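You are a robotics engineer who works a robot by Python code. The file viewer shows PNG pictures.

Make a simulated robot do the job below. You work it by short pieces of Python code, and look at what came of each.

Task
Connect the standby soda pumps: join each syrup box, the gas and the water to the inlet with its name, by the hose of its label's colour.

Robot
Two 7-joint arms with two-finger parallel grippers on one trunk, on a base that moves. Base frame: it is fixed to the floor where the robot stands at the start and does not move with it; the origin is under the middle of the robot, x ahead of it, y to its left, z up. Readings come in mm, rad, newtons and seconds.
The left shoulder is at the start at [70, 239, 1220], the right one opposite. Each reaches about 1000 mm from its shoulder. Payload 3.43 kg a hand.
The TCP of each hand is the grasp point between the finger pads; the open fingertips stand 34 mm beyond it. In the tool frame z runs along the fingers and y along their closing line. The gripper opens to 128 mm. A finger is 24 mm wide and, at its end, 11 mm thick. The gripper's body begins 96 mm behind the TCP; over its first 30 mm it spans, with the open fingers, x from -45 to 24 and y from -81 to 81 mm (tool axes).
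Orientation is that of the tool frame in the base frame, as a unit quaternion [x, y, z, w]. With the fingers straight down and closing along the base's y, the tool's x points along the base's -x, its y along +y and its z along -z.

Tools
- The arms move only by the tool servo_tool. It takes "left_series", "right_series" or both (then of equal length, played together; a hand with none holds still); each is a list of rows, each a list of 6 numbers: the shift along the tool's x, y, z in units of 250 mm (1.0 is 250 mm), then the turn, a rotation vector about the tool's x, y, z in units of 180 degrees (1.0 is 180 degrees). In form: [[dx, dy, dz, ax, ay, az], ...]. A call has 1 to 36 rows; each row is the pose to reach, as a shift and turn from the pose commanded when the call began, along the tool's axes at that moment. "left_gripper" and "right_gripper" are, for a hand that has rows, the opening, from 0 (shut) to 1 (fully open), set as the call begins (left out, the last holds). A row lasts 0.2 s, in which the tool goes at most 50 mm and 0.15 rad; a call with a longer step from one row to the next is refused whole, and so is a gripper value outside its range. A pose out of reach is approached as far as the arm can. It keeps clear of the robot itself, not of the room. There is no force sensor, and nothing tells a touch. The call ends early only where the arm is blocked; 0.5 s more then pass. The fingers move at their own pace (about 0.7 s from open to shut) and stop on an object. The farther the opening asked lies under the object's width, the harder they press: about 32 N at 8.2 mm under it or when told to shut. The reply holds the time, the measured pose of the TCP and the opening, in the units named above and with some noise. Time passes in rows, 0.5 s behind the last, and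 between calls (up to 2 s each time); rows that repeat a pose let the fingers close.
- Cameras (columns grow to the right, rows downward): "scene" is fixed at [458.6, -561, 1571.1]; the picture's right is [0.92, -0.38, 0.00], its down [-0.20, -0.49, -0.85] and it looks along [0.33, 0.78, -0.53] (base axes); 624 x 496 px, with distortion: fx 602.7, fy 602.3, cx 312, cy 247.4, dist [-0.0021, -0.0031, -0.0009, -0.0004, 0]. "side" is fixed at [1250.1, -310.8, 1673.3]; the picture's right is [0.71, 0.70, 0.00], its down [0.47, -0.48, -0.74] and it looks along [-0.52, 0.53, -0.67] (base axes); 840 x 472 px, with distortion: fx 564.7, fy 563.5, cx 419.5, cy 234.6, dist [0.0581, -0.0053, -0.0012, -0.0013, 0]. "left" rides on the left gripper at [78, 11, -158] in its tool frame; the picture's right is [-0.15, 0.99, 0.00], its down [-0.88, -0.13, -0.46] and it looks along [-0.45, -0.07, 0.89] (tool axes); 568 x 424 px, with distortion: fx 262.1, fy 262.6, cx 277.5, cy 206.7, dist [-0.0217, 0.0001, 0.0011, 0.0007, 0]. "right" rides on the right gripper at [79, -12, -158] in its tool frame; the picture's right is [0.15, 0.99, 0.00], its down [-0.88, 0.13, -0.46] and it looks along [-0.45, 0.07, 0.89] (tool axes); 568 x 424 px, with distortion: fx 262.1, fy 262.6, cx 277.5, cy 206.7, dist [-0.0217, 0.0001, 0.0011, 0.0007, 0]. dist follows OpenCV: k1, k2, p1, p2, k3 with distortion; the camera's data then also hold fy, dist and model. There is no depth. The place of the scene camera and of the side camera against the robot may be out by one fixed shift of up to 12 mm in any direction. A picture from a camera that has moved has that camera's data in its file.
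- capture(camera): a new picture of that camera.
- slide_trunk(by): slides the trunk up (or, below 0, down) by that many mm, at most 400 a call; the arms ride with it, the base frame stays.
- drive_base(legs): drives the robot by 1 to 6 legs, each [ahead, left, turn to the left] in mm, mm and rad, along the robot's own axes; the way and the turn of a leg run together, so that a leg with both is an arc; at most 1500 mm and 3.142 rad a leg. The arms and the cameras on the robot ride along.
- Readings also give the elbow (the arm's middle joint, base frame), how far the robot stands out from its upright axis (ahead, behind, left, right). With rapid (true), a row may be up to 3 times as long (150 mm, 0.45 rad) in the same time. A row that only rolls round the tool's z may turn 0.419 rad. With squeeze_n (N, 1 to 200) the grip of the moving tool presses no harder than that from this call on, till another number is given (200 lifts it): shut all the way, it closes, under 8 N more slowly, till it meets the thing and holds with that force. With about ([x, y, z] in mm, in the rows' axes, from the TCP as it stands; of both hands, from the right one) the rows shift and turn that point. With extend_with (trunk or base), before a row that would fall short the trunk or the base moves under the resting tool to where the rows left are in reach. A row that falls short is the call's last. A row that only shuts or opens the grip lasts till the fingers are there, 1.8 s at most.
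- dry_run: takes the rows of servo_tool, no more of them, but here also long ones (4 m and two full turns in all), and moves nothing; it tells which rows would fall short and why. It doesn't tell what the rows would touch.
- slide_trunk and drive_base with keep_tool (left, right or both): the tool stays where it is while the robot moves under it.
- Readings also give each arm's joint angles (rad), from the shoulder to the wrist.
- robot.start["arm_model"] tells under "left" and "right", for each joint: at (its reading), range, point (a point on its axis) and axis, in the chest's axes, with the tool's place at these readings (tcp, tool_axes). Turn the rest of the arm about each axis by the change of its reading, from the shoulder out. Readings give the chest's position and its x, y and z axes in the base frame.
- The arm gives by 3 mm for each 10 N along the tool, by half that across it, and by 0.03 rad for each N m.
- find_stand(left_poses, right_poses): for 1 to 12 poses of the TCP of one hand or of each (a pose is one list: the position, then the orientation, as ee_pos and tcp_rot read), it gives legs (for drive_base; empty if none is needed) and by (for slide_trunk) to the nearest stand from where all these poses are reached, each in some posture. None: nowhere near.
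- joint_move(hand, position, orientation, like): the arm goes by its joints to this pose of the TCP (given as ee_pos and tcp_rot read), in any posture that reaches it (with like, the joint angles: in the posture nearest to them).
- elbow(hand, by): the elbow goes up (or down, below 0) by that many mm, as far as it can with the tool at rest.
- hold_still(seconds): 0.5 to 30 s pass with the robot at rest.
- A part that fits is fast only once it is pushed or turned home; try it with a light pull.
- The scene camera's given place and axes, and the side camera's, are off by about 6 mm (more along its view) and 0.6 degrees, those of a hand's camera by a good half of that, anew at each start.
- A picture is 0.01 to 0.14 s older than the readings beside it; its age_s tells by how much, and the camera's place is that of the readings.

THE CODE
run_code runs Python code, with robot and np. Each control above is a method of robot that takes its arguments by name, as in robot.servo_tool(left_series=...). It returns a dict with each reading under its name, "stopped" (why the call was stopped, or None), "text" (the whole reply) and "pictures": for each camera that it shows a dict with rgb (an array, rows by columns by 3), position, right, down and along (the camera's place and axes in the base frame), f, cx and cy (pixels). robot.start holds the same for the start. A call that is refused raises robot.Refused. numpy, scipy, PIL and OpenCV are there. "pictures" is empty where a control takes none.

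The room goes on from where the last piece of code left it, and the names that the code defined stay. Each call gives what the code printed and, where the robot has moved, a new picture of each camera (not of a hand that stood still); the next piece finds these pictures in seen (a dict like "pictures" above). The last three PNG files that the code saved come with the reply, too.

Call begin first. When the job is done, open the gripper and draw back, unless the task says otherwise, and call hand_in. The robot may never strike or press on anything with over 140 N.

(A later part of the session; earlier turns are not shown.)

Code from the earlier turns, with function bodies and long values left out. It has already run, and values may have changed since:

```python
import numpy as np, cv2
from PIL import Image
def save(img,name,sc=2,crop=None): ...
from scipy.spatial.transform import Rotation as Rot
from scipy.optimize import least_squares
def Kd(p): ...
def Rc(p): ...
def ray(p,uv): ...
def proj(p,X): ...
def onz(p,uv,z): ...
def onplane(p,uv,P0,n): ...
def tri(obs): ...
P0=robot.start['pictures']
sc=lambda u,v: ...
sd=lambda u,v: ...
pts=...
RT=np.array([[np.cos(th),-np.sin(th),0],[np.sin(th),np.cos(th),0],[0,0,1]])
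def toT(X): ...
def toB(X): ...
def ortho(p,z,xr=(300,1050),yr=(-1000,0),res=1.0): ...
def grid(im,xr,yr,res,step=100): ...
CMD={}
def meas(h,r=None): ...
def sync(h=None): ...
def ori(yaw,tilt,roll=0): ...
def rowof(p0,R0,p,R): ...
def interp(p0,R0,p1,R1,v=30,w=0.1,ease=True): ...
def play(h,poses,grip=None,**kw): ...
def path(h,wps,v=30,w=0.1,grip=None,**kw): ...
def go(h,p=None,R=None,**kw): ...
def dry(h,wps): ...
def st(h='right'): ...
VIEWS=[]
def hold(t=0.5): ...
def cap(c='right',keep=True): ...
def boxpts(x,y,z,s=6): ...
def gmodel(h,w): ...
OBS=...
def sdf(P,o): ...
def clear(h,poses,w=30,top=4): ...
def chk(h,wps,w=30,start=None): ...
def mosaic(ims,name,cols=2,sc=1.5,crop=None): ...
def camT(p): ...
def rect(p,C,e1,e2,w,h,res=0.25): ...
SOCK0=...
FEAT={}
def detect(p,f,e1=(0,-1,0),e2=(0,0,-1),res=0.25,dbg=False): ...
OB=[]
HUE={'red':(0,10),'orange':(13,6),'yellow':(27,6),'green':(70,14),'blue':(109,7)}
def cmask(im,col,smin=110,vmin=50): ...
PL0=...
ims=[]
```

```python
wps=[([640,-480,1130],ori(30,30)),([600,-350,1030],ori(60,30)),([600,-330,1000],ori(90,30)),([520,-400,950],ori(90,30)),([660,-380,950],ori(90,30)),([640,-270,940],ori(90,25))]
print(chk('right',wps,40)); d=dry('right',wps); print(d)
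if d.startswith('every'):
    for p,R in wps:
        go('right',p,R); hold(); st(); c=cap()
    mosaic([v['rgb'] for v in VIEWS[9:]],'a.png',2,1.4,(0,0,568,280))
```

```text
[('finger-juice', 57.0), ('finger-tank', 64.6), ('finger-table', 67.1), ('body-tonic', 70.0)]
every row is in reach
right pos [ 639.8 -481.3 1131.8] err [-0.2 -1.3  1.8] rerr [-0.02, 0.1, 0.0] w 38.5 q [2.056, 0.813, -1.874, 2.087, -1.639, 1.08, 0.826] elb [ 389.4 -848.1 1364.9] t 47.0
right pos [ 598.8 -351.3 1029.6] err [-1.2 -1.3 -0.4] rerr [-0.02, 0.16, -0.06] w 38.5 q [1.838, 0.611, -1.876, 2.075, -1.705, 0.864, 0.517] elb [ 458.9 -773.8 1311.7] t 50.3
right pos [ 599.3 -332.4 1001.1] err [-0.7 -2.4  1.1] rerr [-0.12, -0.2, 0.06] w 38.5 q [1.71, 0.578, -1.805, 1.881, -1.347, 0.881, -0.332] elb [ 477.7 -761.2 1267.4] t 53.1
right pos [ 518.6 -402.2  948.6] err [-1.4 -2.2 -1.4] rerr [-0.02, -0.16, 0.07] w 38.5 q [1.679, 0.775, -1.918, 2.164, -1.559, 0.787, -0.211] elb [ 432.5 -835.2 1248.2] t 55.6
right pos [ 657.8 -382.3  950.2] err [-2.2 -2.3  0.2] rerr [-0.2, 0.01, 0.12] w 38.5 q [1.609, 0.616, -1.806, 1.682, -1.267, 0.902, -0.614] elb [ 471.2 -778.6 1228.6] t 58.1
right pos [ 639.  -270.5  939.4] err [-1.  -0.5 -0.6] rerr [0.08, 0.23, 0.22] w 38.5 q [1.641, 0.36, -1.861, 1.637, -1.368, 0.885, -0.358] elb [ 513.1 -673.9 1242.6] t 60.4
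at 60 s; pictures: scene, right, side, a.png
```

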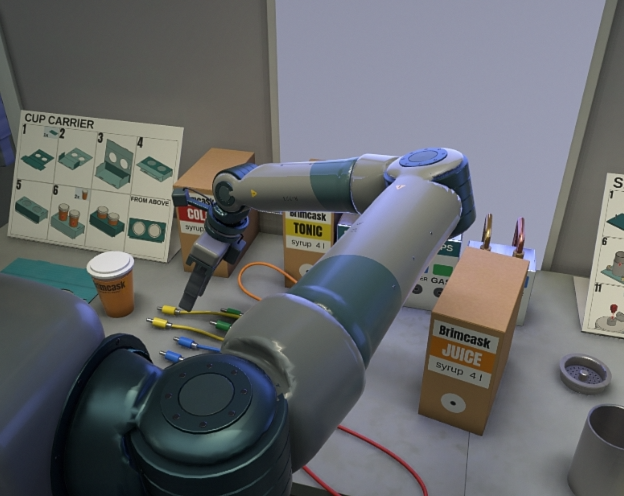

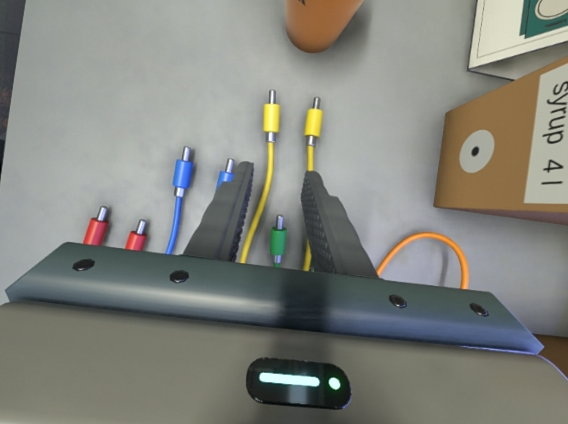

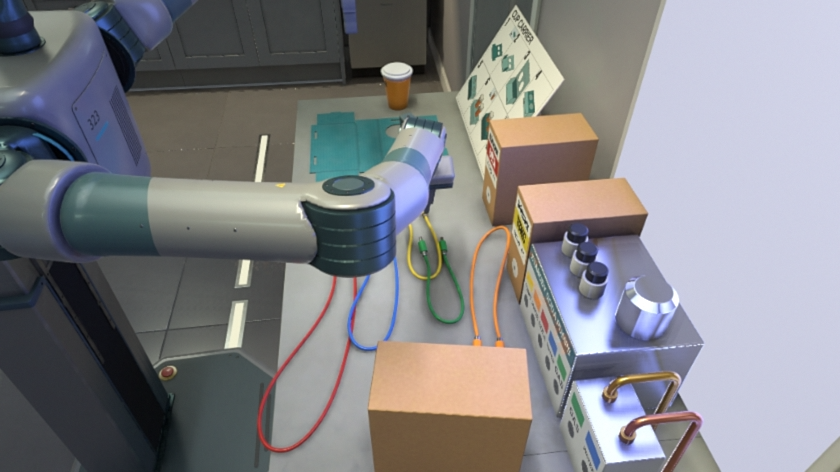

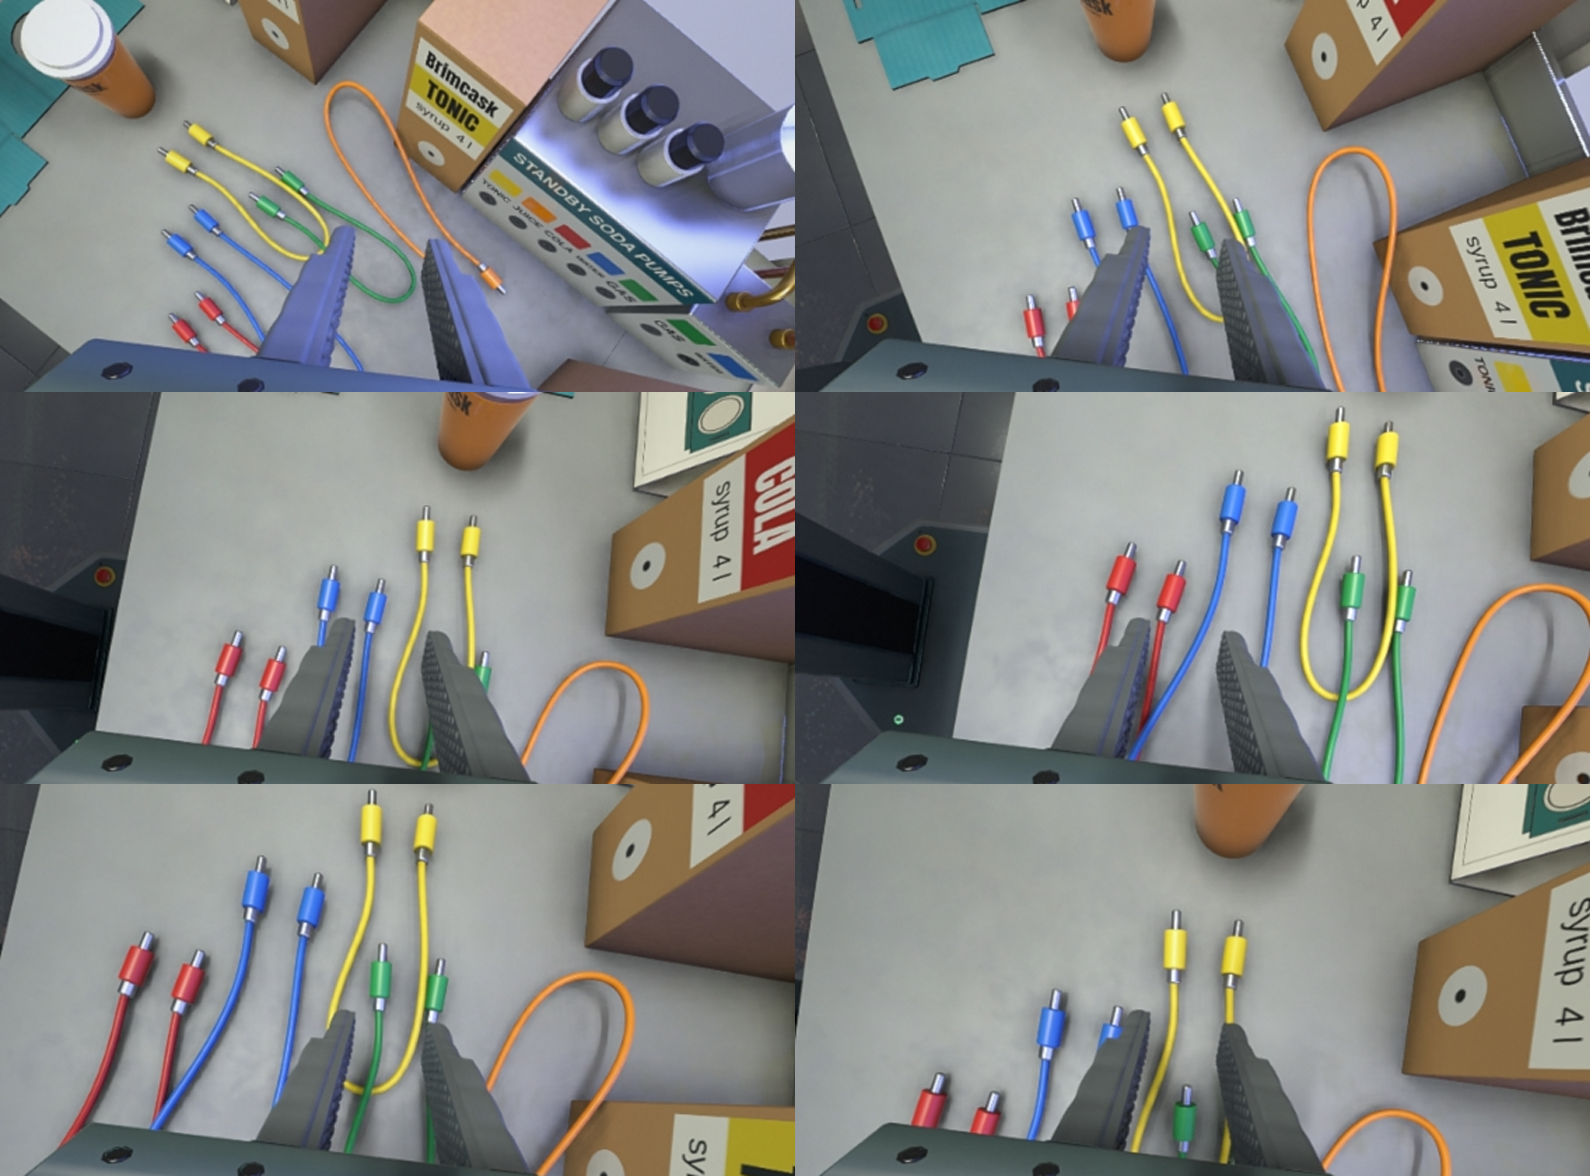

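```python
def chroma(im,col):
    f=im.astype(np.float32); r,g,b=f[...,0],f[...,1],f[...,2]; s=r+g+b+30
    if col=='red': return (r-np.maximum(g,b)-np.maximum(0,g-b)*1.5)/s*3
    if col=='orange': return (r-b-np.maximum(0,(g-b)-0.7*(r-b))*4-np.maximum(0,0.25*(r-b)-(g-b))*4)/s*3*0.7
    if col=='yellow': return (np.minimum(r,g)-b-np.maximum(0,(r-g)-0.2*(r-b))*2)/s*3
    if col=='green': return (g-r-np.maximum(0,b-g)*2)/s*3
    if col=='blue': return (b-r-np.maximum(0,0.25*(b-r)-(g-r))*4)/s*3*0.8
def plugblob(p,col,P,rad=26,U=4,openmm=4.5,ret=False):
    uv=proj(p,toB(P)); d=np.dot(toB(P)-p['position'],p['along']); s=p['f']/d
    R=int(rad*s*1.3)+2; u0,v0=int(uv[0])-R,int(uv[1])-R
    H,W=p['rgb'].shape[:2]
    if not(8<uv[0]<W-8 and 8<uv[1]<H-8): return None
    big=cv2.copyMakeBorder(p['rgb'],200,200,200,200,cv2.BORDER_CONSTANT,value=(128,128,128))
    cr=cv2.resize(big[v0+200:v0+201+2*R,u0+200:u0+201+2*R],None,fx=U,fy=U,interpolation=cv2.INTER_CUBIC)
    ch=chroma(cr,col); thr=0.45*np.percentile(ch,97)
    m=(ch>max(thr,0.15)).astype(np.uint8)
    k=int(openmm*s*U)*2+1; mo=cv2.morphologyEx(m,cv2.MORPH_OPEN,cv2.getStructuringElement(cv2.MORPH_ELLIPSE,(k,k)))
    n,l,stt,ce=cv2.connectedComponentsWithStats(mo)
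    if n<2: return None
    c0=(uv-[u0,v0]+.5)*U-.5
    j=1+np.argmin(np.linalg.norm(ce[1:]-c0,axis=1))
    if np.linalg.norm(ce[j]-c0)>14*s*U: return None
    k2=int(2*s*U)*2+1
    mm=(cv2.dilate((l==j).astype(np.uint8),np.ones((k2,k2),np.uint8))&m)
    ys,xs=np.nonzero(mm); c=(np.array([xs.mean(),ys.mean()])+.5)/U-.5+[u0,v0]
    return (c,len(xs)/(s*U)**2)+((cr,mm,(u0,v0,U)) if ret else ())
OB=[]
for i,v in enumerate(VIEWS):
    s_=''
    for k,f in FEAT.items():
        if i==8: continue
        d=detect(v,f)
        if d is not None and not(k=='oW' and i==0): OB.append((i,k,d[0],0.25 if k[0]!='L' else 0.5)); s_+=k+' '
    for k,(col,x,y) in PL0.items():
        d=plugblob(v,col,[x,y,858])
        if d is not None:
            s_+=f'{k}:{d[1]:.0f} '
            OB.append((i,k,d[0],-d[1]))
    print(i,s_)
```

```text
0 cola tonic iT iJ iC iW iG oG LiT LiJ LiC LiW LiG LoG LoW Ltonic b1:786 y2:485 g1:473 g2:394 o1:399 o2:431 
1 tonic iT iJ iC iW iG oG oW LiT LiJ LiC LiW LiG LoG LoW Ltonic g1:244 g2:418 o1:409 o2:413 
2 tonic iT iJ iC iW iG oG oW LiT LiJ LiC LiW LiG o1:303 o2:401 
3 tonic iT iJ iC iW iG oG oW LiT LiJ LiC LiW LiG LoG LoW Ltonic o2:397 
4 cola tonic iT iJ iC iW iG oG LiT LiJ LiC LiW LiG Ltonic b2:443 y1:484 y2:412 g1:431 g2:378 
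5 cola tonic iT iJ iC iW LiT LiJ LiC Lcola Ltonic g2:245 o1:403 o2:413 
6 cola tonic iT Lcola o2:192 
7 cola tonic iT iJ iC iW iG oG oW LiT LiJ LiC LiW LiG LoG LoW Lcola Ltonic b2:4302 y1:539 y2:480 g1:457 g2:402 
8 o1:436 o2:431 
9 cola tonic iT iJ iC iW iG oG oW LiT LiJ LiC LiW LiG LoG LoW Ltonic r1:427 r2:415 b1:474 b2:439 y1:500 y2:472 g1:433 g2:383 o2:440 
10 cola tonic iT LiT LiJ Ltonic r1:428 b1:375 b2:425 y1:472 y2:453 g1:409 g2:363 
11 cola r1:426 r2:416 b1:301 b2:412 y1:465 y2:439 g2:243 
12 r1:398 r2:387 b1:428 b2:417 y1:482 y2:458 g1:445 g2:341 
13 cola r1:463 r2:379 b1:454 b2:422 y1:466 y2:417 g1:412 g2:380 
14 cola r1:440 r2:284 b1:430 y1:448 y2:432 g1:398
at 60 s; pictures: none, as the robot has not moved
```

```python
OB2=[]
for i,k,uv,s_ in OB:
    if s_<0:
        if not(375<-s_<500) or (i,k) in[(10,'b1'),(13,'r2'),(0,'y2')]: continue
        s_=0.5
    OB2.append((i,k,uv,s_))
names=sorted({o[1] for o in OB2}); idx={k:i for i,k in enumerate(names)}
Pin=np.array([FEAT[k]['P'] if k in FEAT else [PL0[k][1],PL0[k][2],858] for k in names],float)
# nominal mount
tN=np.mean([v['tcp'][1].T@(camT(v)[0]-v['tcp'][0]) for v in VIEWS],0)
RN=Rot.from_matrix([v['tcp'][1].T@camT(v)[1] for v in VIEWS]).mean().as_matrix()
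print('nom',tN, np.std([v['tcp'][1].T@(camT(v)[0]-v['tcp'][0]) for v in VIEWS],0))
tN=np.array([79,-12,-158.])
def projT(o,Rr,P,p):
    c=(np.atleast_2d(P)-o)@Rr; K,d=Kd(p); x=c[:,0]/c[:,2]; y=c[:,1]/c[:,2]; r2=x*x+y*y
    k=1+d[0]*r2+d[1]*r2*r2
    xd=x*k+2*d[2]*x*y+d[3]*(r2+2*x*x); yd=y*k+d[2]*(r2+2*y*y)+2*d[3]*x*y
    return np.c_[K[0,0]*xd+K[0,2],K[1,1]*yd+K[1,2]]
def runBA(views,obs,useTCP=1,useCam=1):
    nv=len(views)
    def unpack(x):
        he=x[:6]; dv=x[6:6+6*nv].reshape(nv,6); P=x[6+6*nv:].reshape(-1,3); return he,dv,P
    def res(x):
        he,dv,P=unpack(x); out=[he[:3]/3,he[3:]/0.4]
        tM=tN+he[:3]; RM=Rot.from_rotvec(np.radians(he[3:])).as_matrix()@RN
        for i,v in enumerate(views):
            p0,R0=v['tcp']; p=p0+dv[i,:3]; R=Rot.from_rotvec(np.radians(dv[i,3:])).as_matrix()@R0
            out+=[useTCP*dv[i,:3]/0.8,useTCP*dv[i,3:]/0.1]
            oc,Rcam=camT(v)
            out+=[useCam*(p+R@tN-oc)/0.8,useCam*np.degrees(Rot.from_matrix(R@RN@Rcam.T).as_rotvec())/0.1]
            o=[b for b in obs if b[0]==i]
            if o:
                uv=projT(p+R@tM,R@RM,P[[idx[b[1]] for b in o]],v)
                out.append(((uv-np.array([b[2] for b in o]))/np.array([b[3] for b in o])[:,None]).ravel())
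        return np.concatenate(out)
    s=least_squares(res,np.r_[np.zeros(6+6*nv),Pin.ravel()],loss='soft_l1',f_scale=1.5)
    he,dv,P=unpack(s.x); cov=np.linalg.inv(s.jac.T@s.jac)
    print('cost',s.cost,len(s.fun),'he',he.round(2).tolist(),'sd',np.sqrt(np.diag(cov))[:6].round(2).tolist())
    return he,dv,P
he,dv,PB=runBA(VIEWS,OB2)
for k in names: print(k,PB[idx[k]])
for i,v in enumerate(VIEWS):
    p=v['tcp'][0]+dv[i,:3]; R=Rot.from_rotvec(np.radians(dv[i,3:])).as_matrix()@v['tcp'][1]
    print(i,'vs read',dv[i,:3],dv[i,3:].round(2).tolist(),'vs cam',p+R@tN-camT(v)[0],'vs cmd',p-v['cmd'][0],np.degrees(Rot.from_matrix(R@v['cmd'][1].T).as_rotvec()).round(2).tolist())
```

```text
nom [  78.   -11.4 -158.5] [1.1 1.  0.8]
cost 51.17437375684545 572 he [-7.83, 1.88, 1.91, 0.03, 0.52, -0.04] sd [1.34, 0.59, 1.62, 0.08, 0.09, 0.09]
Lcola [ 813.7 -203.8  985.2]
LiC [ 812.2 -609.4  939.7]
LiG [ 811.8 -699.9  939.4]
LiJ [ 812.9 -564.6  939. ]
LiT [ 813.2 -519.3  939.1]
LiW [ 812.  -654.7  939.4]
LoG [ 811.2 -772.   941.5]
LoW [ 811.3 -832.9  940.4]
Ltonic [ 813.5 -434.3  986.9]
b1 [ 548.6 -259.6  850.6]
b2 [ 590.5 -264.4  849.5]
cola [ 812.5 -204.5  888.1]
g1 [ 649.6 -312.9  851.2]
g2 [ 692.7 -316.4  851.6]
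iC [ 812.4 -609.5  887.3]
iG [ 811.7 -699.6  887.4]
iJ [ 812.8 -564.4  887.2]
iT [ 813.1 -519.1  887.4]
iW [ 812.2 -654.6  887.2]
o1 [ 711.5 -579.1  848.8]
o2 [ 750.7 -587.3  849.2]
oG [ 811.2 -771.8  887.3]
oW [ 811.2 -832.8  886.5]
r1 [ 471.3 -327.7  848.2]
r2 [ 510.4 -335.9  849.9]
tonic [ 813.6 -434.2  887.8]
y1 [ 626.5 -192.9  851.5]
y2 [ 669.1 -190.4  849.6]
0 vs read [-0.7 -2.  -0.6] [-0.02, 0.03, -0.07] vs cam [0.3 0.2 0. ] vs cmd [-2.5 -2.4  0.6] [-0.1, 0.1, -0.06]
1 vs read [-0.8 -0.1 -1.8] [0.02, -0.01, -0.02] vs cam [0.7 0.  0.9] vs cmd [-1.4 -1.6 -0.2] [-0.14, 0.14, -0.09]
2 vs read [ 0.1 -0.7 -0.4] [0.08, -0.0, 0.03] vs cam [0.8 0.1 0.4] vs cmd [-2.6 -1.4 -0.3] [-0.08, -0.11, -0.14]
3 vs read [-0.5 -0.4  1.1] [-0.03, -0.1, 0.07] vs cam [0.9 0.6 0.7] vs cmd [-1.2 -2.9  0. ] [-0.12, -0.21, 0.07]
4 vs read [ 0.3 -0.  -0.6] [-0.02, 0.03, 0.09] vs cam [-0.   0.4 -0.8] vs cmd [-1.9 -2.8  0.4] [0.03, 0.12, -0.09]
5 vs read [-1.1 -0.2 -1.5] [0.05, 0.01, -0.01] vs cam [ 0.8  0.7 -0.6] vs cmd [-1.8 -0.5  0.3] [0.13, 0.16, 0.01]
6 vs read [ 0.3 -0.5 -0.4] [-0.02, -0.04, 0.0] vs cam [-0.1  0.4  0.7] vs cmd [-2.7 -2.1  0.7] [-0.18, 0.19, -0.12]
7 vs read [-0.8 -0.3  0.3] [0.05, 0.03, 0.09] vs cam [0.8 0.6 0.4] vs cmd [-1.8 -2.7 -0.1] [0.05, 0.0, -0.03]
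8 vs read [-0.5 -0.8  0.4] [0.01, 0.05, -0.04] vs cam [-0.3  1.3 -0.2] vs cmd [-2.1 -1.8  0.8] [0.1, 0.09, 0.04]
9 vs read [-1.5 -0.6 -0. ] [0.04, -0.09, 0.04] vs cam [1.1 0.2 0.5] vs cmd [-1.7 -1.8  1.8] [0.02, 0.01, 0.04]
10 vs read [ 0.1 -0.2  0.4] [-0.0, 0.03, 0.05] vs cam [-0.2  0.1 -0.7] vs cmd [-1.1 -1.5 -0. ] [-0.02, 0.19, -0.01]
11 vs read [-0.2  0.1 -0.6] [0.04, 0.04, -0.03] vs cam [0.9 0.2 0.5] vs cmd [-0.9 -2.3  0.5] [-0.08, -0.16, 0.04]
12 vs read [ 1.2 -0.   1.3] [-0.02, -0.06, -0.08] vs cam [ 0.2  0.1 -0.1] vs cmd [-0.2 -2.3 -0.1] [-0.04, -0.22, -0.01]
13 vs read [-0.7 -0.6  0.4] [0.08, -0.03, -0.05] vs cam [ 0.5  0.7 -0.4] vs cmd [-2.9 -2.9  0.6] [-0.12, -0.02, 0.08]
14 vs read [-1.  -1.1  0.4] [0.02, -0.03, -0.03] vs cam [-0.8  0.8 -0.5] vs cmd [-2.  -1.6 -0.2] [0.1, 0.21, 0.19]
at 60 s; pictures: none, as the robot has not moved
```

```python
def mount(he): return tN+he[:3], Rot.from_rotvec(np.radians(he[3:])).as_matrix()@RN
def overlay(v,he,name,crop=(150,120,420,290),sc=6,w=None):
    im=cv2.resize(v['rgb'][crop[1]:crop[3],crop[0]:crop[2]],None,fx=sc,fy=sc,interpolation=cv2.INTER_CUBIC)
    im=np.clip(im.astype(float)*1.3,0,255).astype(np.uint8)
    w=w or v['w']
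    for h_,colr in((np.zeros(6),(255,0,0)),(he,(0,255,0))):
        t,R=mount(h_)
        for s_ in(1,-1):
            L=[[12,s_*w/2,-90],[12,s_*w/2,34],[-12,s_*w/2,34],[-12,s_*w/2,-90]]
            L2=[[12,s_*w/2,34],[12,s_*(w/2+11),34]]
            for l in(L,L2):
                uv=(projT(t,R,np.array(l,float),v)-crop[:2]+.5)*sc-.5
                cv2.polylines(im,[np.round(uv).astype(np.int32)],False,colr,1)
        uv=(projT(t,R,np.array([[24,y,-96] for y in range(-81,82,9)],float),v)-crop[:2]+.5)*sc-.5
        cv2.polylines(im,[np.round(uv).astype(np.int32)],False,colr,1)
    Image.fromarray(im).save(name)
overlay(VIEWS[14],he,'a.png')
v=dict(P0['right']); v['w']=127.7
overlay(v,he,'b.png',(0,120,568,380),3)
```

```text
at 60 s; pictures: a.png, b.png
```

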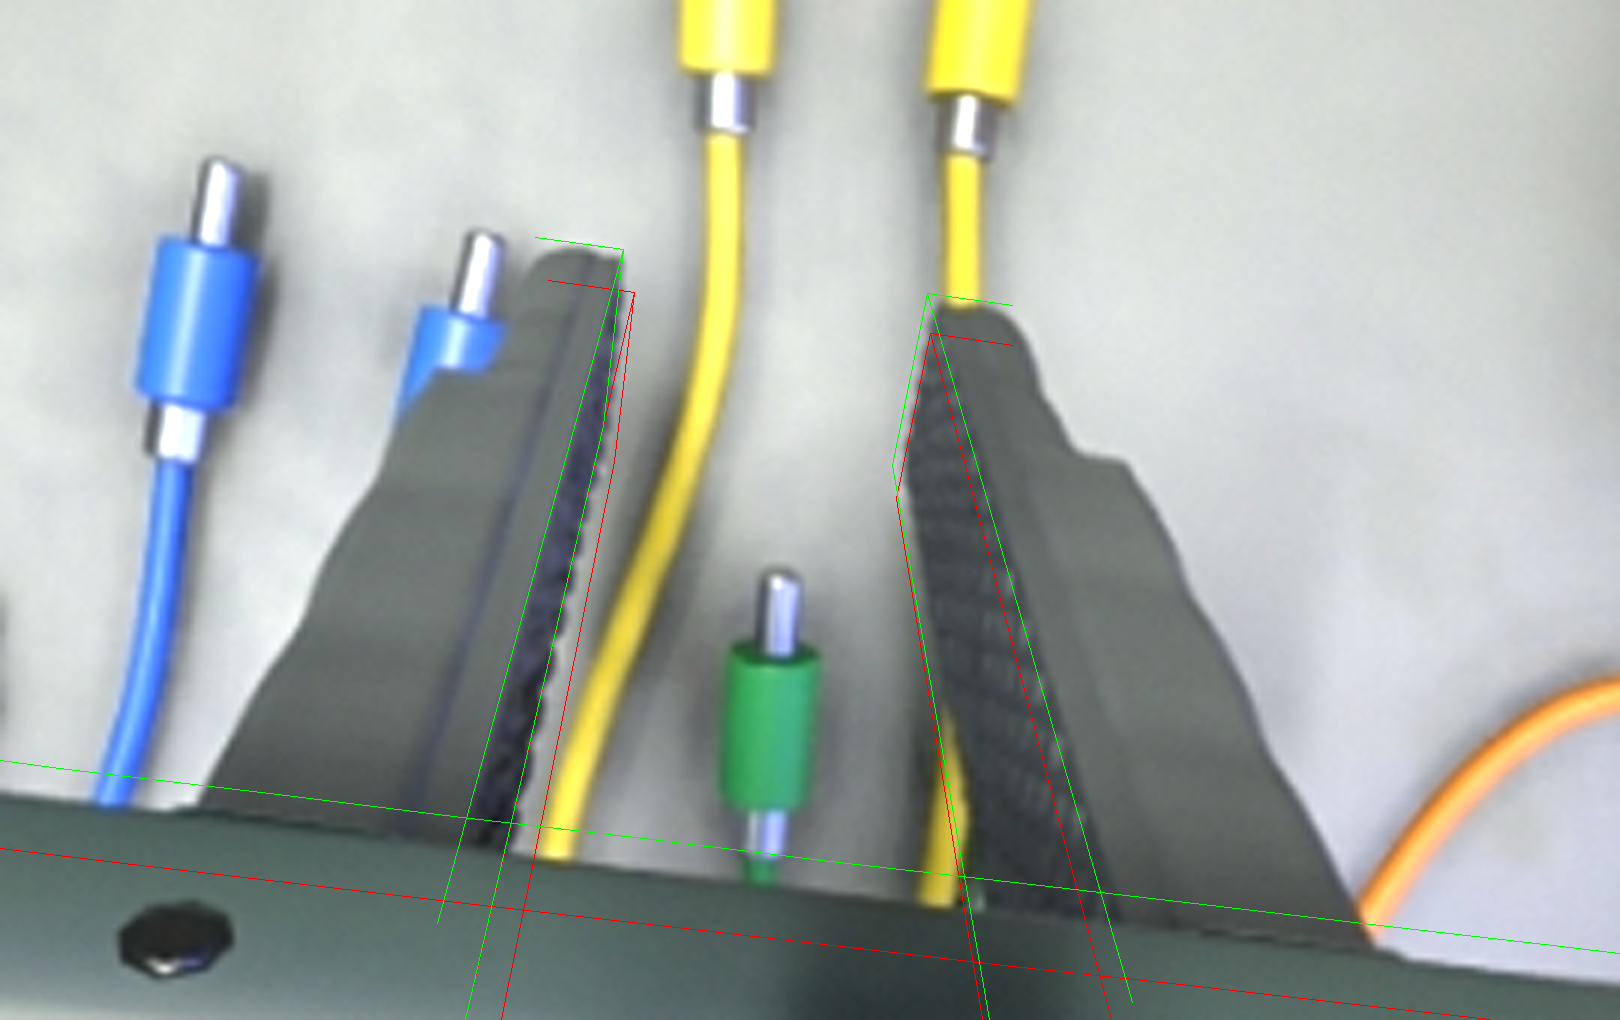

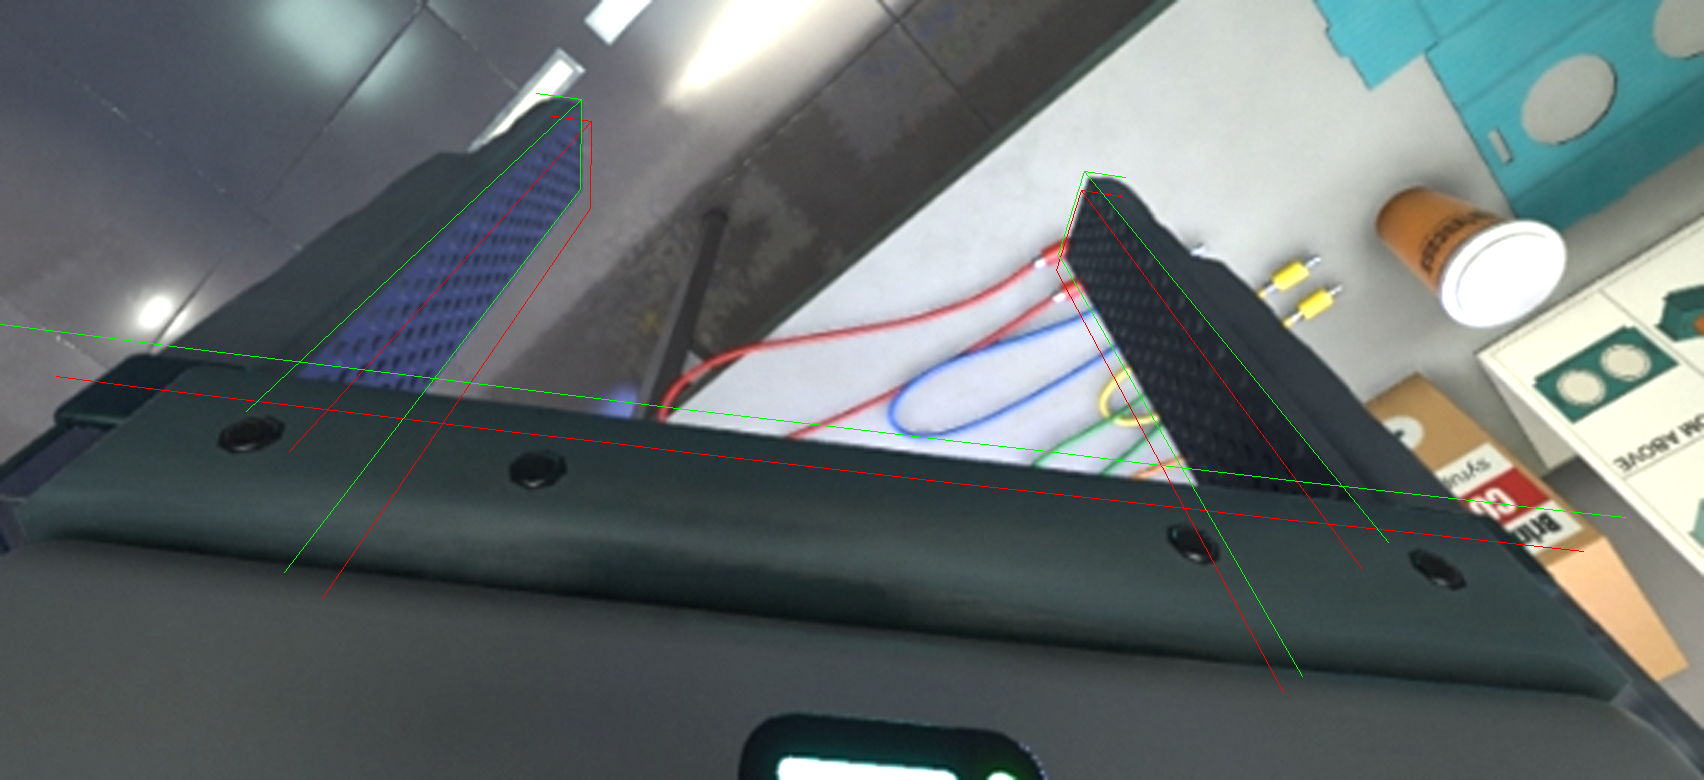

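```python
ua=lambda u,v:((u+.5)/6-.5+150,(v+.5)/6-.5+120); ub=lambda u,v:((u+.5)/3-.5,(v+.5)/3-.5+120)
FT=[([12,-19.25,34],ua(620,256)),([12,19.25,34],ua(934,302)),([-12,19.25,34],ua(903,470)),([12,-63.85,34],ub(581,102)),([-12,-63.85,34],ub(582,190)),([12,63.85,34],ub(1088,176)),([-12,63.85,34],ub(1063,260))]
def runBA(views,obs):
    nv=len(views)
    def unpack(x):
        he=x[:6]; dv=x[6:6+6*nv].reshape(nv,6); P=x[6+6*nv:-3].reshape(-1,3); return he,dv,P,x[-3:]
    def res(x):
        he,dv,P,dn=unpack(x); out=[he[:3]/4,he[3:]/0.4,dn/0.3]
        tM,RM=mount(he)
        out.append(((projT(tM,RM,np.array([f[0] for f in FT],float),views[0])-np.array([f[1] for f in FT]))/0.6).ravel())
        for i,v in enumerate(views):
            p0,R0=v['tcp']; p=p0+dv[i,:3]; R=Rot.from_rotvec(np.radians(dv[i,3:])).as_matrix()@R0
            out+=[dv[i,:3]/0.8,dv[i,3:]/0.07]
            oc,Rcam=camT(v)
            out+=[(p+R@(tN+dn)-oc)/0.5,np.degrees(Rot.from_matrix(R@RN@Rcam.T).as_rotvec())/0.07]
            o=[b for b in obs if b[0]==i]
            if o:
                uv=projT(p+R@tM,R@RM,P[[idx[b[1]] for b in o]],v)
                out.append(((uv-np.array([b[2] for b in o]))/np.array([b[3]*0.7 for b in o])[:,None]).ravel())
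        return np.concatenate(out)
    s=least_squares(res,np.r_[np.zeros(6+6*nv),Pin.ravel(),0,0,0],loss='soft_l1',f_scale=1.5)
    he,dv,P,dn=unpack(s.x); cov=np.linalg.inv(s.jac.T@s.jac)
    print('cost',s.cost,len(s.fun),'he',he.round(2).tolist(),'sd',np.sqrt(np.diag(cov))[:6].round(2).tolist(),dn, s.fun[9:23]*0.6)
    return he,dv,P,dn
he,dv,PB,dn=runBA(VIEWS,OB2)
for k in names: print(k,PB[idx[k]])
MAP={k:PB[idx[k]].copy() for k in names}
MOUNT={'right':mount(he)}; NOM={'right':(tN+dn,RN)}
def setcam(v,p,R):
    t,Rm=MOUNT[v['cam']]; o=p+R@t; C=R@Rm; v=dict(v)
    v['position']=toB(o); B=RT@C; v['right'],v['down'],v['along']=B[:,0],B[:,1],B[:,2]; v['tool']=(p,R); return v
def fix(v):
    t,Rn=NOM[v['cam']]; oc,Rcam=camT(v); R1=Rcam@Rn.T; R=Rot.from_matrix([R1,v['tcp'][1]]).mean().as_matrix()
    p=0.72*(oc-R@t)+0.28*v['tcp'][0]
    return setcam(v,p,R)
V=[setcam(v,v['tcp'][0]+dv[i,:3],Rot.from_rotvec(np.radians(dv[i,3:])).as_matrix()@v['tcp'][1]) for i,v in enumerate(VIEWS)]
ims=[rect(V[i],MAP[k],[0,-1,0],[-1,0,0],70,30,0.1) for i,k in((14,'y1'),(14,'b1'),(13,'g1'),(14,'g1'),(2,'o2'),(13,'r1'),(12,'r2'),(13,'b2'))]
for im in ims:
    for x in range(0,700,50): cv2.line(im,(x,0),(x,12),(255,0,0),1)
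    for y in range(0,300,50): cv2.line(im,(0,y),(12,y),(255,0,0),1)
mosaic(ims,'a.png',2,1)
```

```text
cost 89.52500263150958 589 he [-7.33, 1.44, 2.25, 0.09, 0.48, -0.1] sd [0.39, 0.28, 0.64, 0.06, 0.06, 0.06] [-0.3  0.2 -0.1] [ 1.2 -0.4 -0.5 -0.7 -1.2 -0.2  0.6 -0.4  0.   0.4 -0.7 -0.8 -0.9 -1.1]
Lcola [ 813.5 -203.1  985.1]
LiC [ 812.7 -608.8  939.4]
LiG [ 812.4 -699.4  939.1]
LiJ [ 813.3 -563.9  938.7]
LiT [ 813.5 -518.7  938.9]
LiW [ 812.5 -654.1  939.2]
LoG [ 811.9 -771.5  941.1]
LoW [ 812.1 -832.6  940. ]
Ltonic [ 813.7 -433.5  986.6]
b1 [ 548.2 -259.3  850.7]
b2 [ 590.2 -263.9  849.4]
cola [ 812.2 -203.7  887.8]
g1 [ 649.4 -312.4  851.2]
g2 [ 692.5 -315.7  851.3]
iC [ 812.8 -608.9  886.9]
iG [ 812.2 -699.1  887. ]
iJ [ 813.1 -563.7  886.9]
iT [ 813.3 -518.4  887.1]
iW [ 812.6 -654.   886.8]
o1 [ 711.7 -578.6  848.5]
o2 [ 751.  -586.8  848.8]
oG [ 811.9 -771.4  886.9]
oW [ 812.  -832.5  886. ]
r1 [ 471.1 -327.4  848.4]
r2 [ 510.1 -335.4  849.7]
tonic [ 813.8 -433.4  887.5]
y1 [ 626.1 -192.3  851.4]
y2 [ 668.7 -189.8  849.5]
at 60 s; pictures: a.png
```

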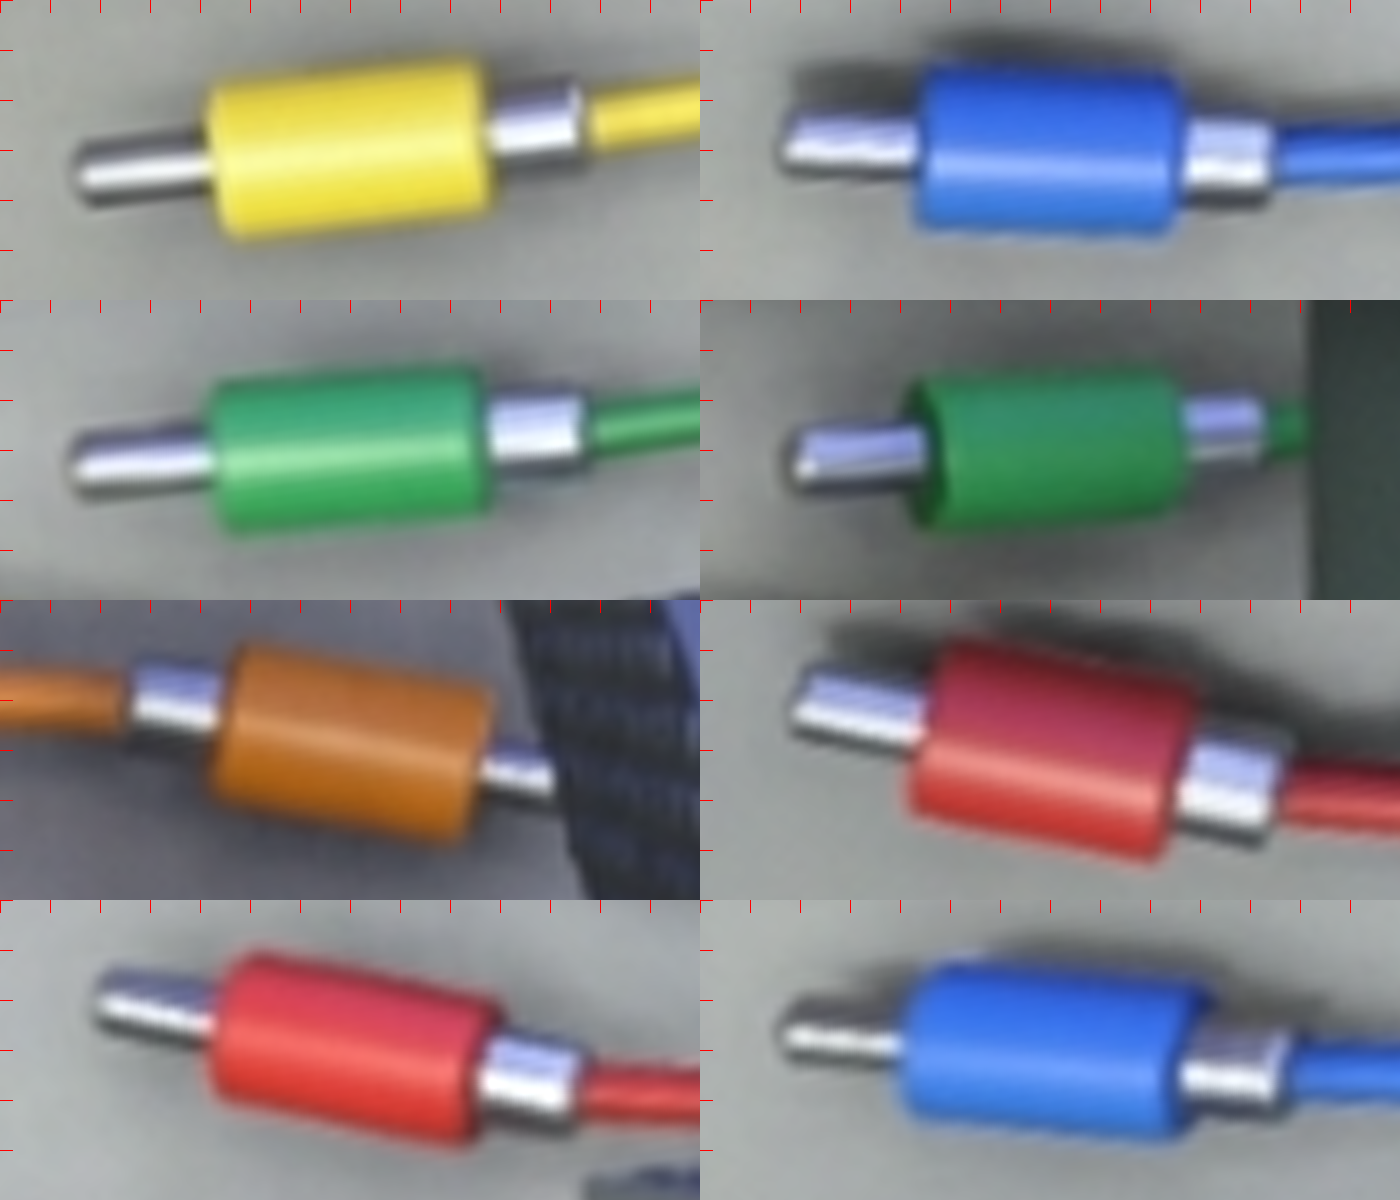

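```python
al={'red1':'r1','red2':'r2','blue1':'b1','blue2':'b2','yel1':'y1','yel2':'y2','grn1':'g1','colaSock':'cola','tonicSock':'tonic','iTonic':'iT','iJuice':'iJ','iCola':'iC','iWater':'iW','iGas':'iG'}
FIXC={}
for ci,cn in enumerate(['scene','side']):
    p=P0[cn]; o0,R0=camT(p)
    Pw=[MAP[b] for a,b in al.items()]; uv=[pts[a][ci][1] for a in al]
    if cn=='scene': Pw+=[MAP['o1'],MAP['o2']]; uv+=[sc(683,601)[1],sc(707,564)[1]]
    else: Pw+=[MAP['oG'],MAP['g2']]; uv+=[sd(993,988)[1],sd(610,436)[1]]
    Pw=np.array(Pw);uv=np.array(uv)
    f=lambda x:np.r_[((projT(o0+x[:3],Rot.from_rotvec(np.radians(x[3:])).as_matrix()@R0,Pw,p)-uv)/0.4).ravel(),x[:3]/9,x[3:]/0.6]
    s_=least_squares(f,np.zeros(6),loss='soft_l1'); print(cn,s_.x,np.abs(s_.fun[:-6]).max()*0.4,s_.fun[:-6].std()*.4)
    FIXC[cn]=(o0+s_.x[:3],Rot.from_rotvec(np.radians(s_.x[3:])).as_matrix()@R0)
def fixc(p,cn):
    p=dict(p); o,C=FIXC[cn]; p['position']=toB(o); B=RT@C; p['right'],p['down'],p['along']=B[:,0],B[:,1],B[:,2]; p['cam']=cn; return p
SC0,SD0=fixc(P0['scene'],'scene'),fixc(P0['side'],'side')
for k,o in pts.items():
    if '_' in k: X,e=tri([(SC0,o[0][1]),(SD0,o[1][1])]); print(k,toT(X),e)
print('juice bfl',toT(onz(SC0,sc(835,850)[1],842.2)),'bfr',toT(onz(SC0,sc(1028,915)[1],842.2)))
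m=lambda u,v,c,r_:((u-795*c+.5)/1.4-.5,(v-392*r_+.5)/1.4-.5)
print('juice rear-left bottom',toT(onz(V[3],m(603,628,0,1),842.2)),toT(onz(V[2],m(1388,366,1,0),842.2)),toT(onz(V[1],m(555,348,0,0),842.2)))
for z in(845,855,865,875):
    print(z,[toT(onz(v,uv,z)) for v,uv in((V[3],m(107,672,0,1)),(V[10],m(1355,151,1,0)),(V[13],m(585,974,0,2)),(V[1],m(80,175,0,0)))])
```

```text
scene [ -1.4 -11.   12.6   0.4   0.3  -0.2] 0.5178371611229409 0.23892510227380842
side [ 4.1  2.4 -4.9  0.2 -0.1 -0.1] 0.4948444116011217 0.2226687621288388
cola_tfl [ 811.5 -157.9 1049. ] [0.3 0.3]
cola_tfr [ 808.7 -260.9 1051.2] [0.2 0.2]
cola_tbr [1008.9 -257.6 1049.2] [0.3 0.3]
cola_bfr [ 815.8 -254.6  841. ] [0.3 0.3]
ton_tfl [ 813.5 -386.1 1047.5] [0.2 0.2]
ton_tfr [ 812.6 -488.  1048.8] [0.1 0.1]
ton_tbr [1011.2 -487.1 1046.1] [0.3 0.3]
ton_bfr [ 813.9 -485.5  842.5] [2.3 2.3]
j_tfl [ 538.4 -698.  1047.9] [0.5 0.5]
j_tfr [ 520.2 -798.2 1047. ] [0.7 0.7]
j_tbr [ 713.5 -834.5 1046. ] [0.7 0.7]
j_tbl [ 733.2 -734.4 1045.2] [0.7 0.7]
pump_tfl [ 814.9 -494.7 1007.1] [0.3 0.3]
pump_tfr [ 812.3 -726.5 1008.8] [0.1 0.1]
pump_tbr [ 999.3 -726.8 1004.6] [0.6 0.6]
sup_tbl [ 897.6 -740.6  959.5] [0. 0.]
sup_tbr [ 889.8 -863.5  965.5] [0.7 0.7]
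juice bfl [ 537.1 -696.2  842.2] bfr [ 519.1 -797.3  842.2]
juice rear-left bottom [ 732.9 -732.9  842.2] [ 730.3 -730.8  842.2] [ 731.  -732.4  842.2]
845 [array([ 822.6, -278.8,  845. ]), array([ 833.2, -287.5,  845. ]), array([ 812.3, -280.4,  845. ]), array([ 836.5, -274.9,  845. ])]
855 [array([ 818.2, -284.2,  855. ]), array([ 826.2, -289.6,  855. ]), array([ 806.3, -284.7,  855. ]), array([ 830.9, -283.6,  855. ])]
865 [array([ 813.8, -289.7,  865. ]), array([ 819.1, -291.6,  865. ]), array([ 800.4, -289. ,  865. ]), array([ 825.3, -292.3,  865. ])]
875 [array([ 809.4, -295.1,  875. ]), array([ 812.1, -293.6,  875. ]), array([ 794.4, -293.2,  875. ]), array([ 819.7, -301.1,  875. ])]
at 60 s; pictures: none, as the robot has not moved
```

```python
OBS.update({'cola':([911,-205,944],[99,52,103],0),'tonic':([912.5,-434.5,944],[99,52,103],0),'pump':([907,-609,924],[94.5,117,83],0),
'pumptop':([880,-566,1037],[22,65,32],0),'tank':([905,-684,1047],[38,38,45],0),'supply':([854,-802,902],[42,62,60],0),'pipes':([925,-802,992],[75,40,35],0),
'juice':([625.3,-765,944.5],[99,51,102.5],-10.3),'table':([690,-500,822.2],[330,1500,20],0),'cup':([650,-88,902],[45,45,62],0)})
def carve(views,col,xr,yr,zr,step=2.5,minc=None):
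    G=np.stack(np.meshgrid(np.arange(*xr,step),np.arange(*yr,step),np.arange(*zr,step),indexing='ij'),-1).reshape(-1,3)
    cnt=np.zeros(len(G))
    for v in views:
        ch=np.clip((chroma(v['rgb'],col)-0.45)/0.4,0,1); o,C=camT(v); uv=projT(o,C,G,v); H,W=ch.shape
        u=np.round(uv).astype(int); ok=(u[:,0]>=0)&(u[:,0]<W)&(u[:,1]>=0)&(u[:,1]<H)
        cnt[ok]+=ch[u[ok,1],u[ok,0]]
    return G,cnt
G,cnt=carve([V[i] for i in(0,1,3,4,5,7,9,10,11,12,13)]+[SC0,SD0],'orange',(690,850),(-600,-260),(843,900))
print(cnt.max())
for y in range(-560,-275,15):
    s_=(abs(G[:,1]-y)<1.3); o=[]
    c=cnt[s_].copy(); g=G[s_]
    for _ in range(2):
        j=c.argmax(); o.append((g[j].tolist(),round(c[j],1))); c[np.abs(g[:,0]-g[j,0])<18]=0
    print(o)
for x in range(760,830,10):
    s_=(abs(G[:,0]-x)<1.3)&(G[:,1]>-330); j=cnt[s_].argmax(); print(G[s_][j],cnt[s_][j].round(1))
```

```text
10.81834614276886
[([837.5, -560.0, 895.5], np.float64(3.8)), ([740.0, -560.0, 893.0], np.float64(1.5))]
[([717.5, -545.0, 845.5], np.float64(2.4)), ([757.5, -545.0, 843.0], np.float64(1.7))]
[([720.0, -530.0, 843.0], np.float64(2.3)), ([757.5, -530.0, 845.5], np.float64(1.8))]
[([760.0, -515.0, 845.5], np.float64(2.9)), ([720.0, -515.0, 843.0], np.float64(2.2))]
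[([762.5, -500.0, 845.5], np.float64(3.0)), ([720.0, -500.0, 843.0], np.float64(2.7))]
[([767.5, -485.0, 848.0], np.float64(3.1)), ([722.5, -485.0, 843.0], np.float64(2.7))]
[([770.0, -470.0, 853.0], np.float64(2.9)), ([722.5, -470.0, 845.5], np.float64(2.7))]
[([775.0, -455.0, 858.0], np.float64(3.8)), ([725.0, -455.0, 843.0], np.float64(2.8))]
[([782.5, -440.0, 860.5], np.float64(4.2)), ([727.5, -440.0, 845.5], np.float64(2.3))]
[([787.5, -425.0, 868.0], np.float64(5.0)), ([732.5, -425.0, 843.0], np.float64(2.0))]
[([795.0, -410.0, 870.5], np.float64(5.5)), ([735.0, -410.0, 843.0], np.float64(3.1))]
[([802.5, -395.0, 873.0], np.float64(7.3)), ([740.0, -395.0, 843.0], np.float64(3.1))]
[([810.0, -380.0, 878.0], np.float64(6.5)), ([745.0, -380.0, 843.0], np.float64(3.7))]
[([817.5, -365.0, 878.0], np.float64(6.3)), ([747.5, -365.0, 843.0], np.float64(5.0))]
[([822.5, -350.0, 880.5], np.float64(7.9)), ([755.0, -350.0, 843.0], np.float64(5.1))]
[([827.5, -335.0, 878.0], np.float64(7.0)), ([760.0, -335.0, 843.0], np.float64(6.2))]
[([830.0, -320.0, 875.5], np.float64(8.2)), ([767.5, -320.0, 843.0], np.float64(5.9))]
[([827.5, -305.0, 873.0], np.float64(10.3)), ([777.5, -305.0, 843.0], np.float64(5.4))]
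[([822.5, -290.0, 863.0], np.float64(10.5)), ([802.5, -290.0, 863.0], np.float64(4.8))]
[ 760.  -327.5  848. ] 2.9
[ 770. -315.  843.] 5.8
[ 780. -300.  843.] 5.0
[ 790.  -292.5  843. ] 4.1
[ 800.  -287.5  850.5] 5.2
[ 810.  -285.   855.5] 8.2
[ 820.  -292.5  868. ] 10.7
at 60 s; pictures: none, as the robot has not moved
```

```python
ZT=842.2
BIAS={'right':np.array([-1.7,-1.9,0.3]),'left':np.zeros(3)}   # true - tracked command
CMD['right']=(CMD['right'][0]+BIAS['right'],CMD['right'][1])
def look(h='right',t=0.5):
    hold(t); return fix(cap(h))
def tcp_for(Pw,R,g): return np.array(Pw,float)-R@np.array(g,float)
R=ori(20,25); g=[-5,0,33]
wps=[([660,-300,1000],ori(70,25)),(tcp_for([792,-292,900],R,g),R)]
print(chk('right',wps+[(tcp_for([792,-292,847],R,g),R)],32)); d=dry('right',wps); print(d)
path('right',wps,grip=32/128); v=look(); st(); print(v['tool'][0]-CMD['right'][0])
def mark(v,Ps,name,crop=(130,40,430,270),sc=4,lines=()):
    im=cv2.resize(v['rgb'][crop[1]:crop[3],crop[0]:crop[2]],None,fx=sc,fy=sc,interpolation=cv2.INTER_CUBIC)
    for P in Ps:
        uv=(proj(v,toB(P))-crop[:2]+.5)*sc-.5; cv2.drawMarker(im,tuple(int(round(a)) for a in uv),(255,0,255),cv2.MARKER_CROSS,14,1)
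    for L in lines:
        uv=(proj(v,toB(np.array(L)))-crop[:2]+.5)*sc-.5; cv2.polylines(im,[np.round(uv).astype(np.int32)],False,(255,0,255),1)
    if name: Image.fromarray(im).save(name)
    return im
mark(v,[[792,-292,847],MAP['cola'],MAP['tonic']],'a.png',(0,0,568,300),2.5);
```

```text
[('finger-table', 0.9), ('cam-cola', 10.1), ('finger-cola', 15.0), ('body-tonic', 20.9)]
every row is in reach
right pos [ 783.1 -293.5  932.1] err [-0.   1.7  0.1] rerr [-0.07, 0.18, 0.14] w 32.3 q [1.728, 0.173, -2.054, 1.367, -1.702, 0.881, 0.986] elb [ 524.2 -600.7 1276.1] t 65.2
[-0.6  0.6 -0.3]
at 65 s; pictures: scene, right, side, a.png
```

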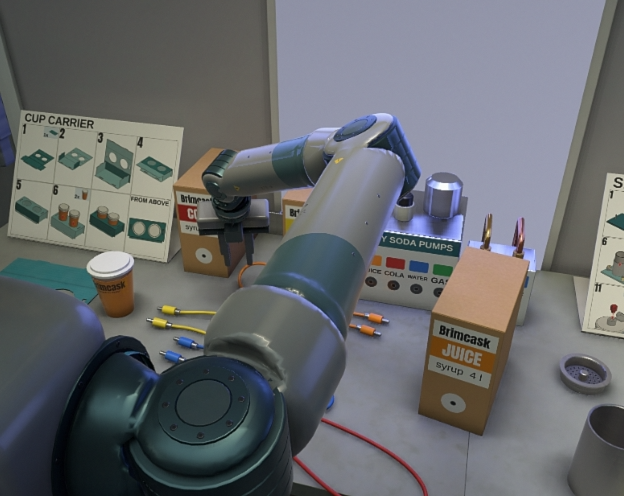

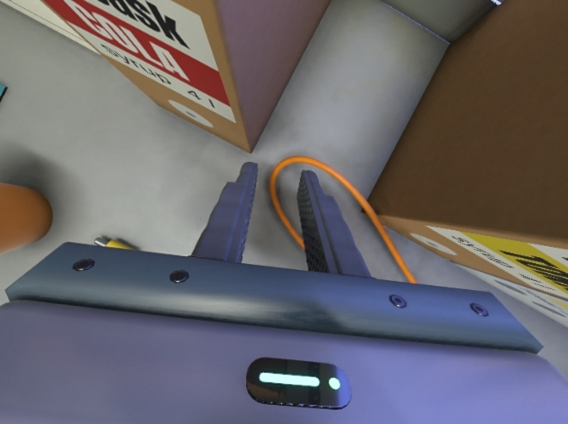

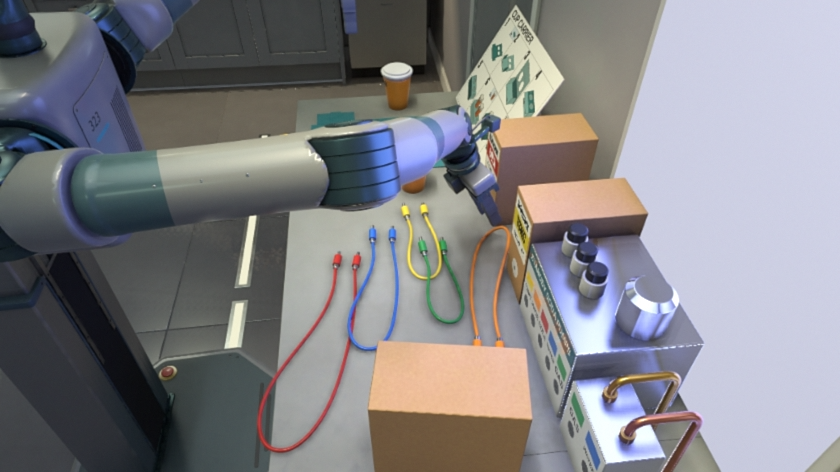

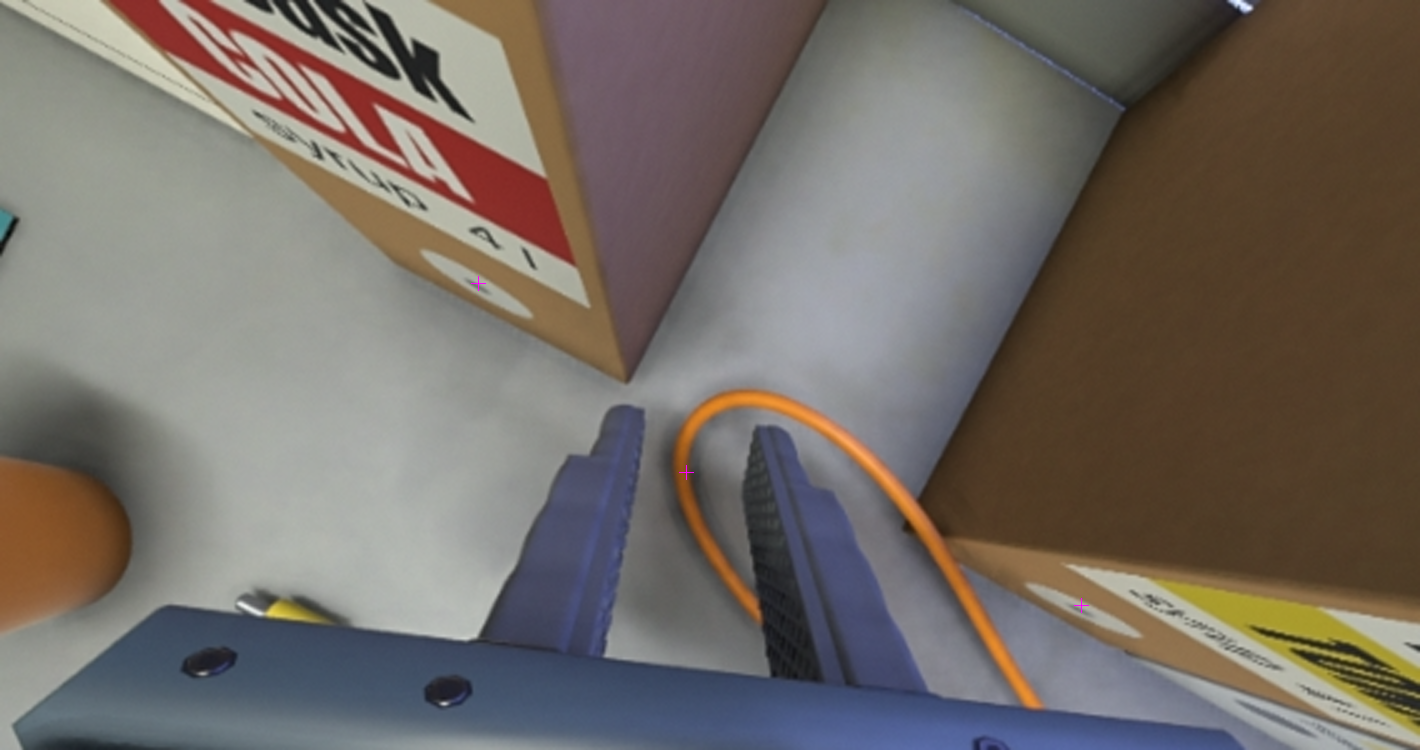

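```python
R=ori(25,31); g=[-8,0,31.6]
pg=tcp_for([789,-292,847.5],R,g)
wps=[(pg+[0,0,40],R),(pg,R)]
print(chk('right',wps,32))
R2=ori(5,25)
wd=[(tcp_for([765,-292,870],R,g),R),(tcp_for([752,-160,900],R2,g),R2)]
print(chk('right',wd,10,start=(pg,R)))
path('right',wps,v=12); v1=look(); st()
r=play('right',[CMD['right']]*4,grip=0); v2=look(); st()
mosaic([v1['rgb'],v2['rgb']],'a.png',2,3,(150,80,410,280))
```

```text
[('finger-table', 1.2), ('finger-cola', 16.3), ('body-tonic', 22.9), ('cam-cola', 29.6)]
[('finger-table', 12.4), ('finger-cup', 18.4), ('body-cup', 25.2), ('finger-cola', 28.1)]
right pos [ 780.9 -295.8  877.8] err [ 0.4  0.2 -0.9] rerr [-0.0, 0.04, 0.16] w 32.3 q [1.653, 0.201, -2.114, 1.424, -1.953, 0.728, 1.103] elb [ 523.7 -613.9 1240. ] t 68.0
right pos [ 781.2 -295.2  878.2] err [ 0.7  0.8 -0.5] rerr [-0.11, 0.18, 0.24] w 5.5 q [1.655, 0.201, -2.112, 1.426, -1.953, 0.73, 1.103] elb [ 523.6 -612.  1242. ] t 69.6
at 70 s; pictures: scene, right, side, a.png
```

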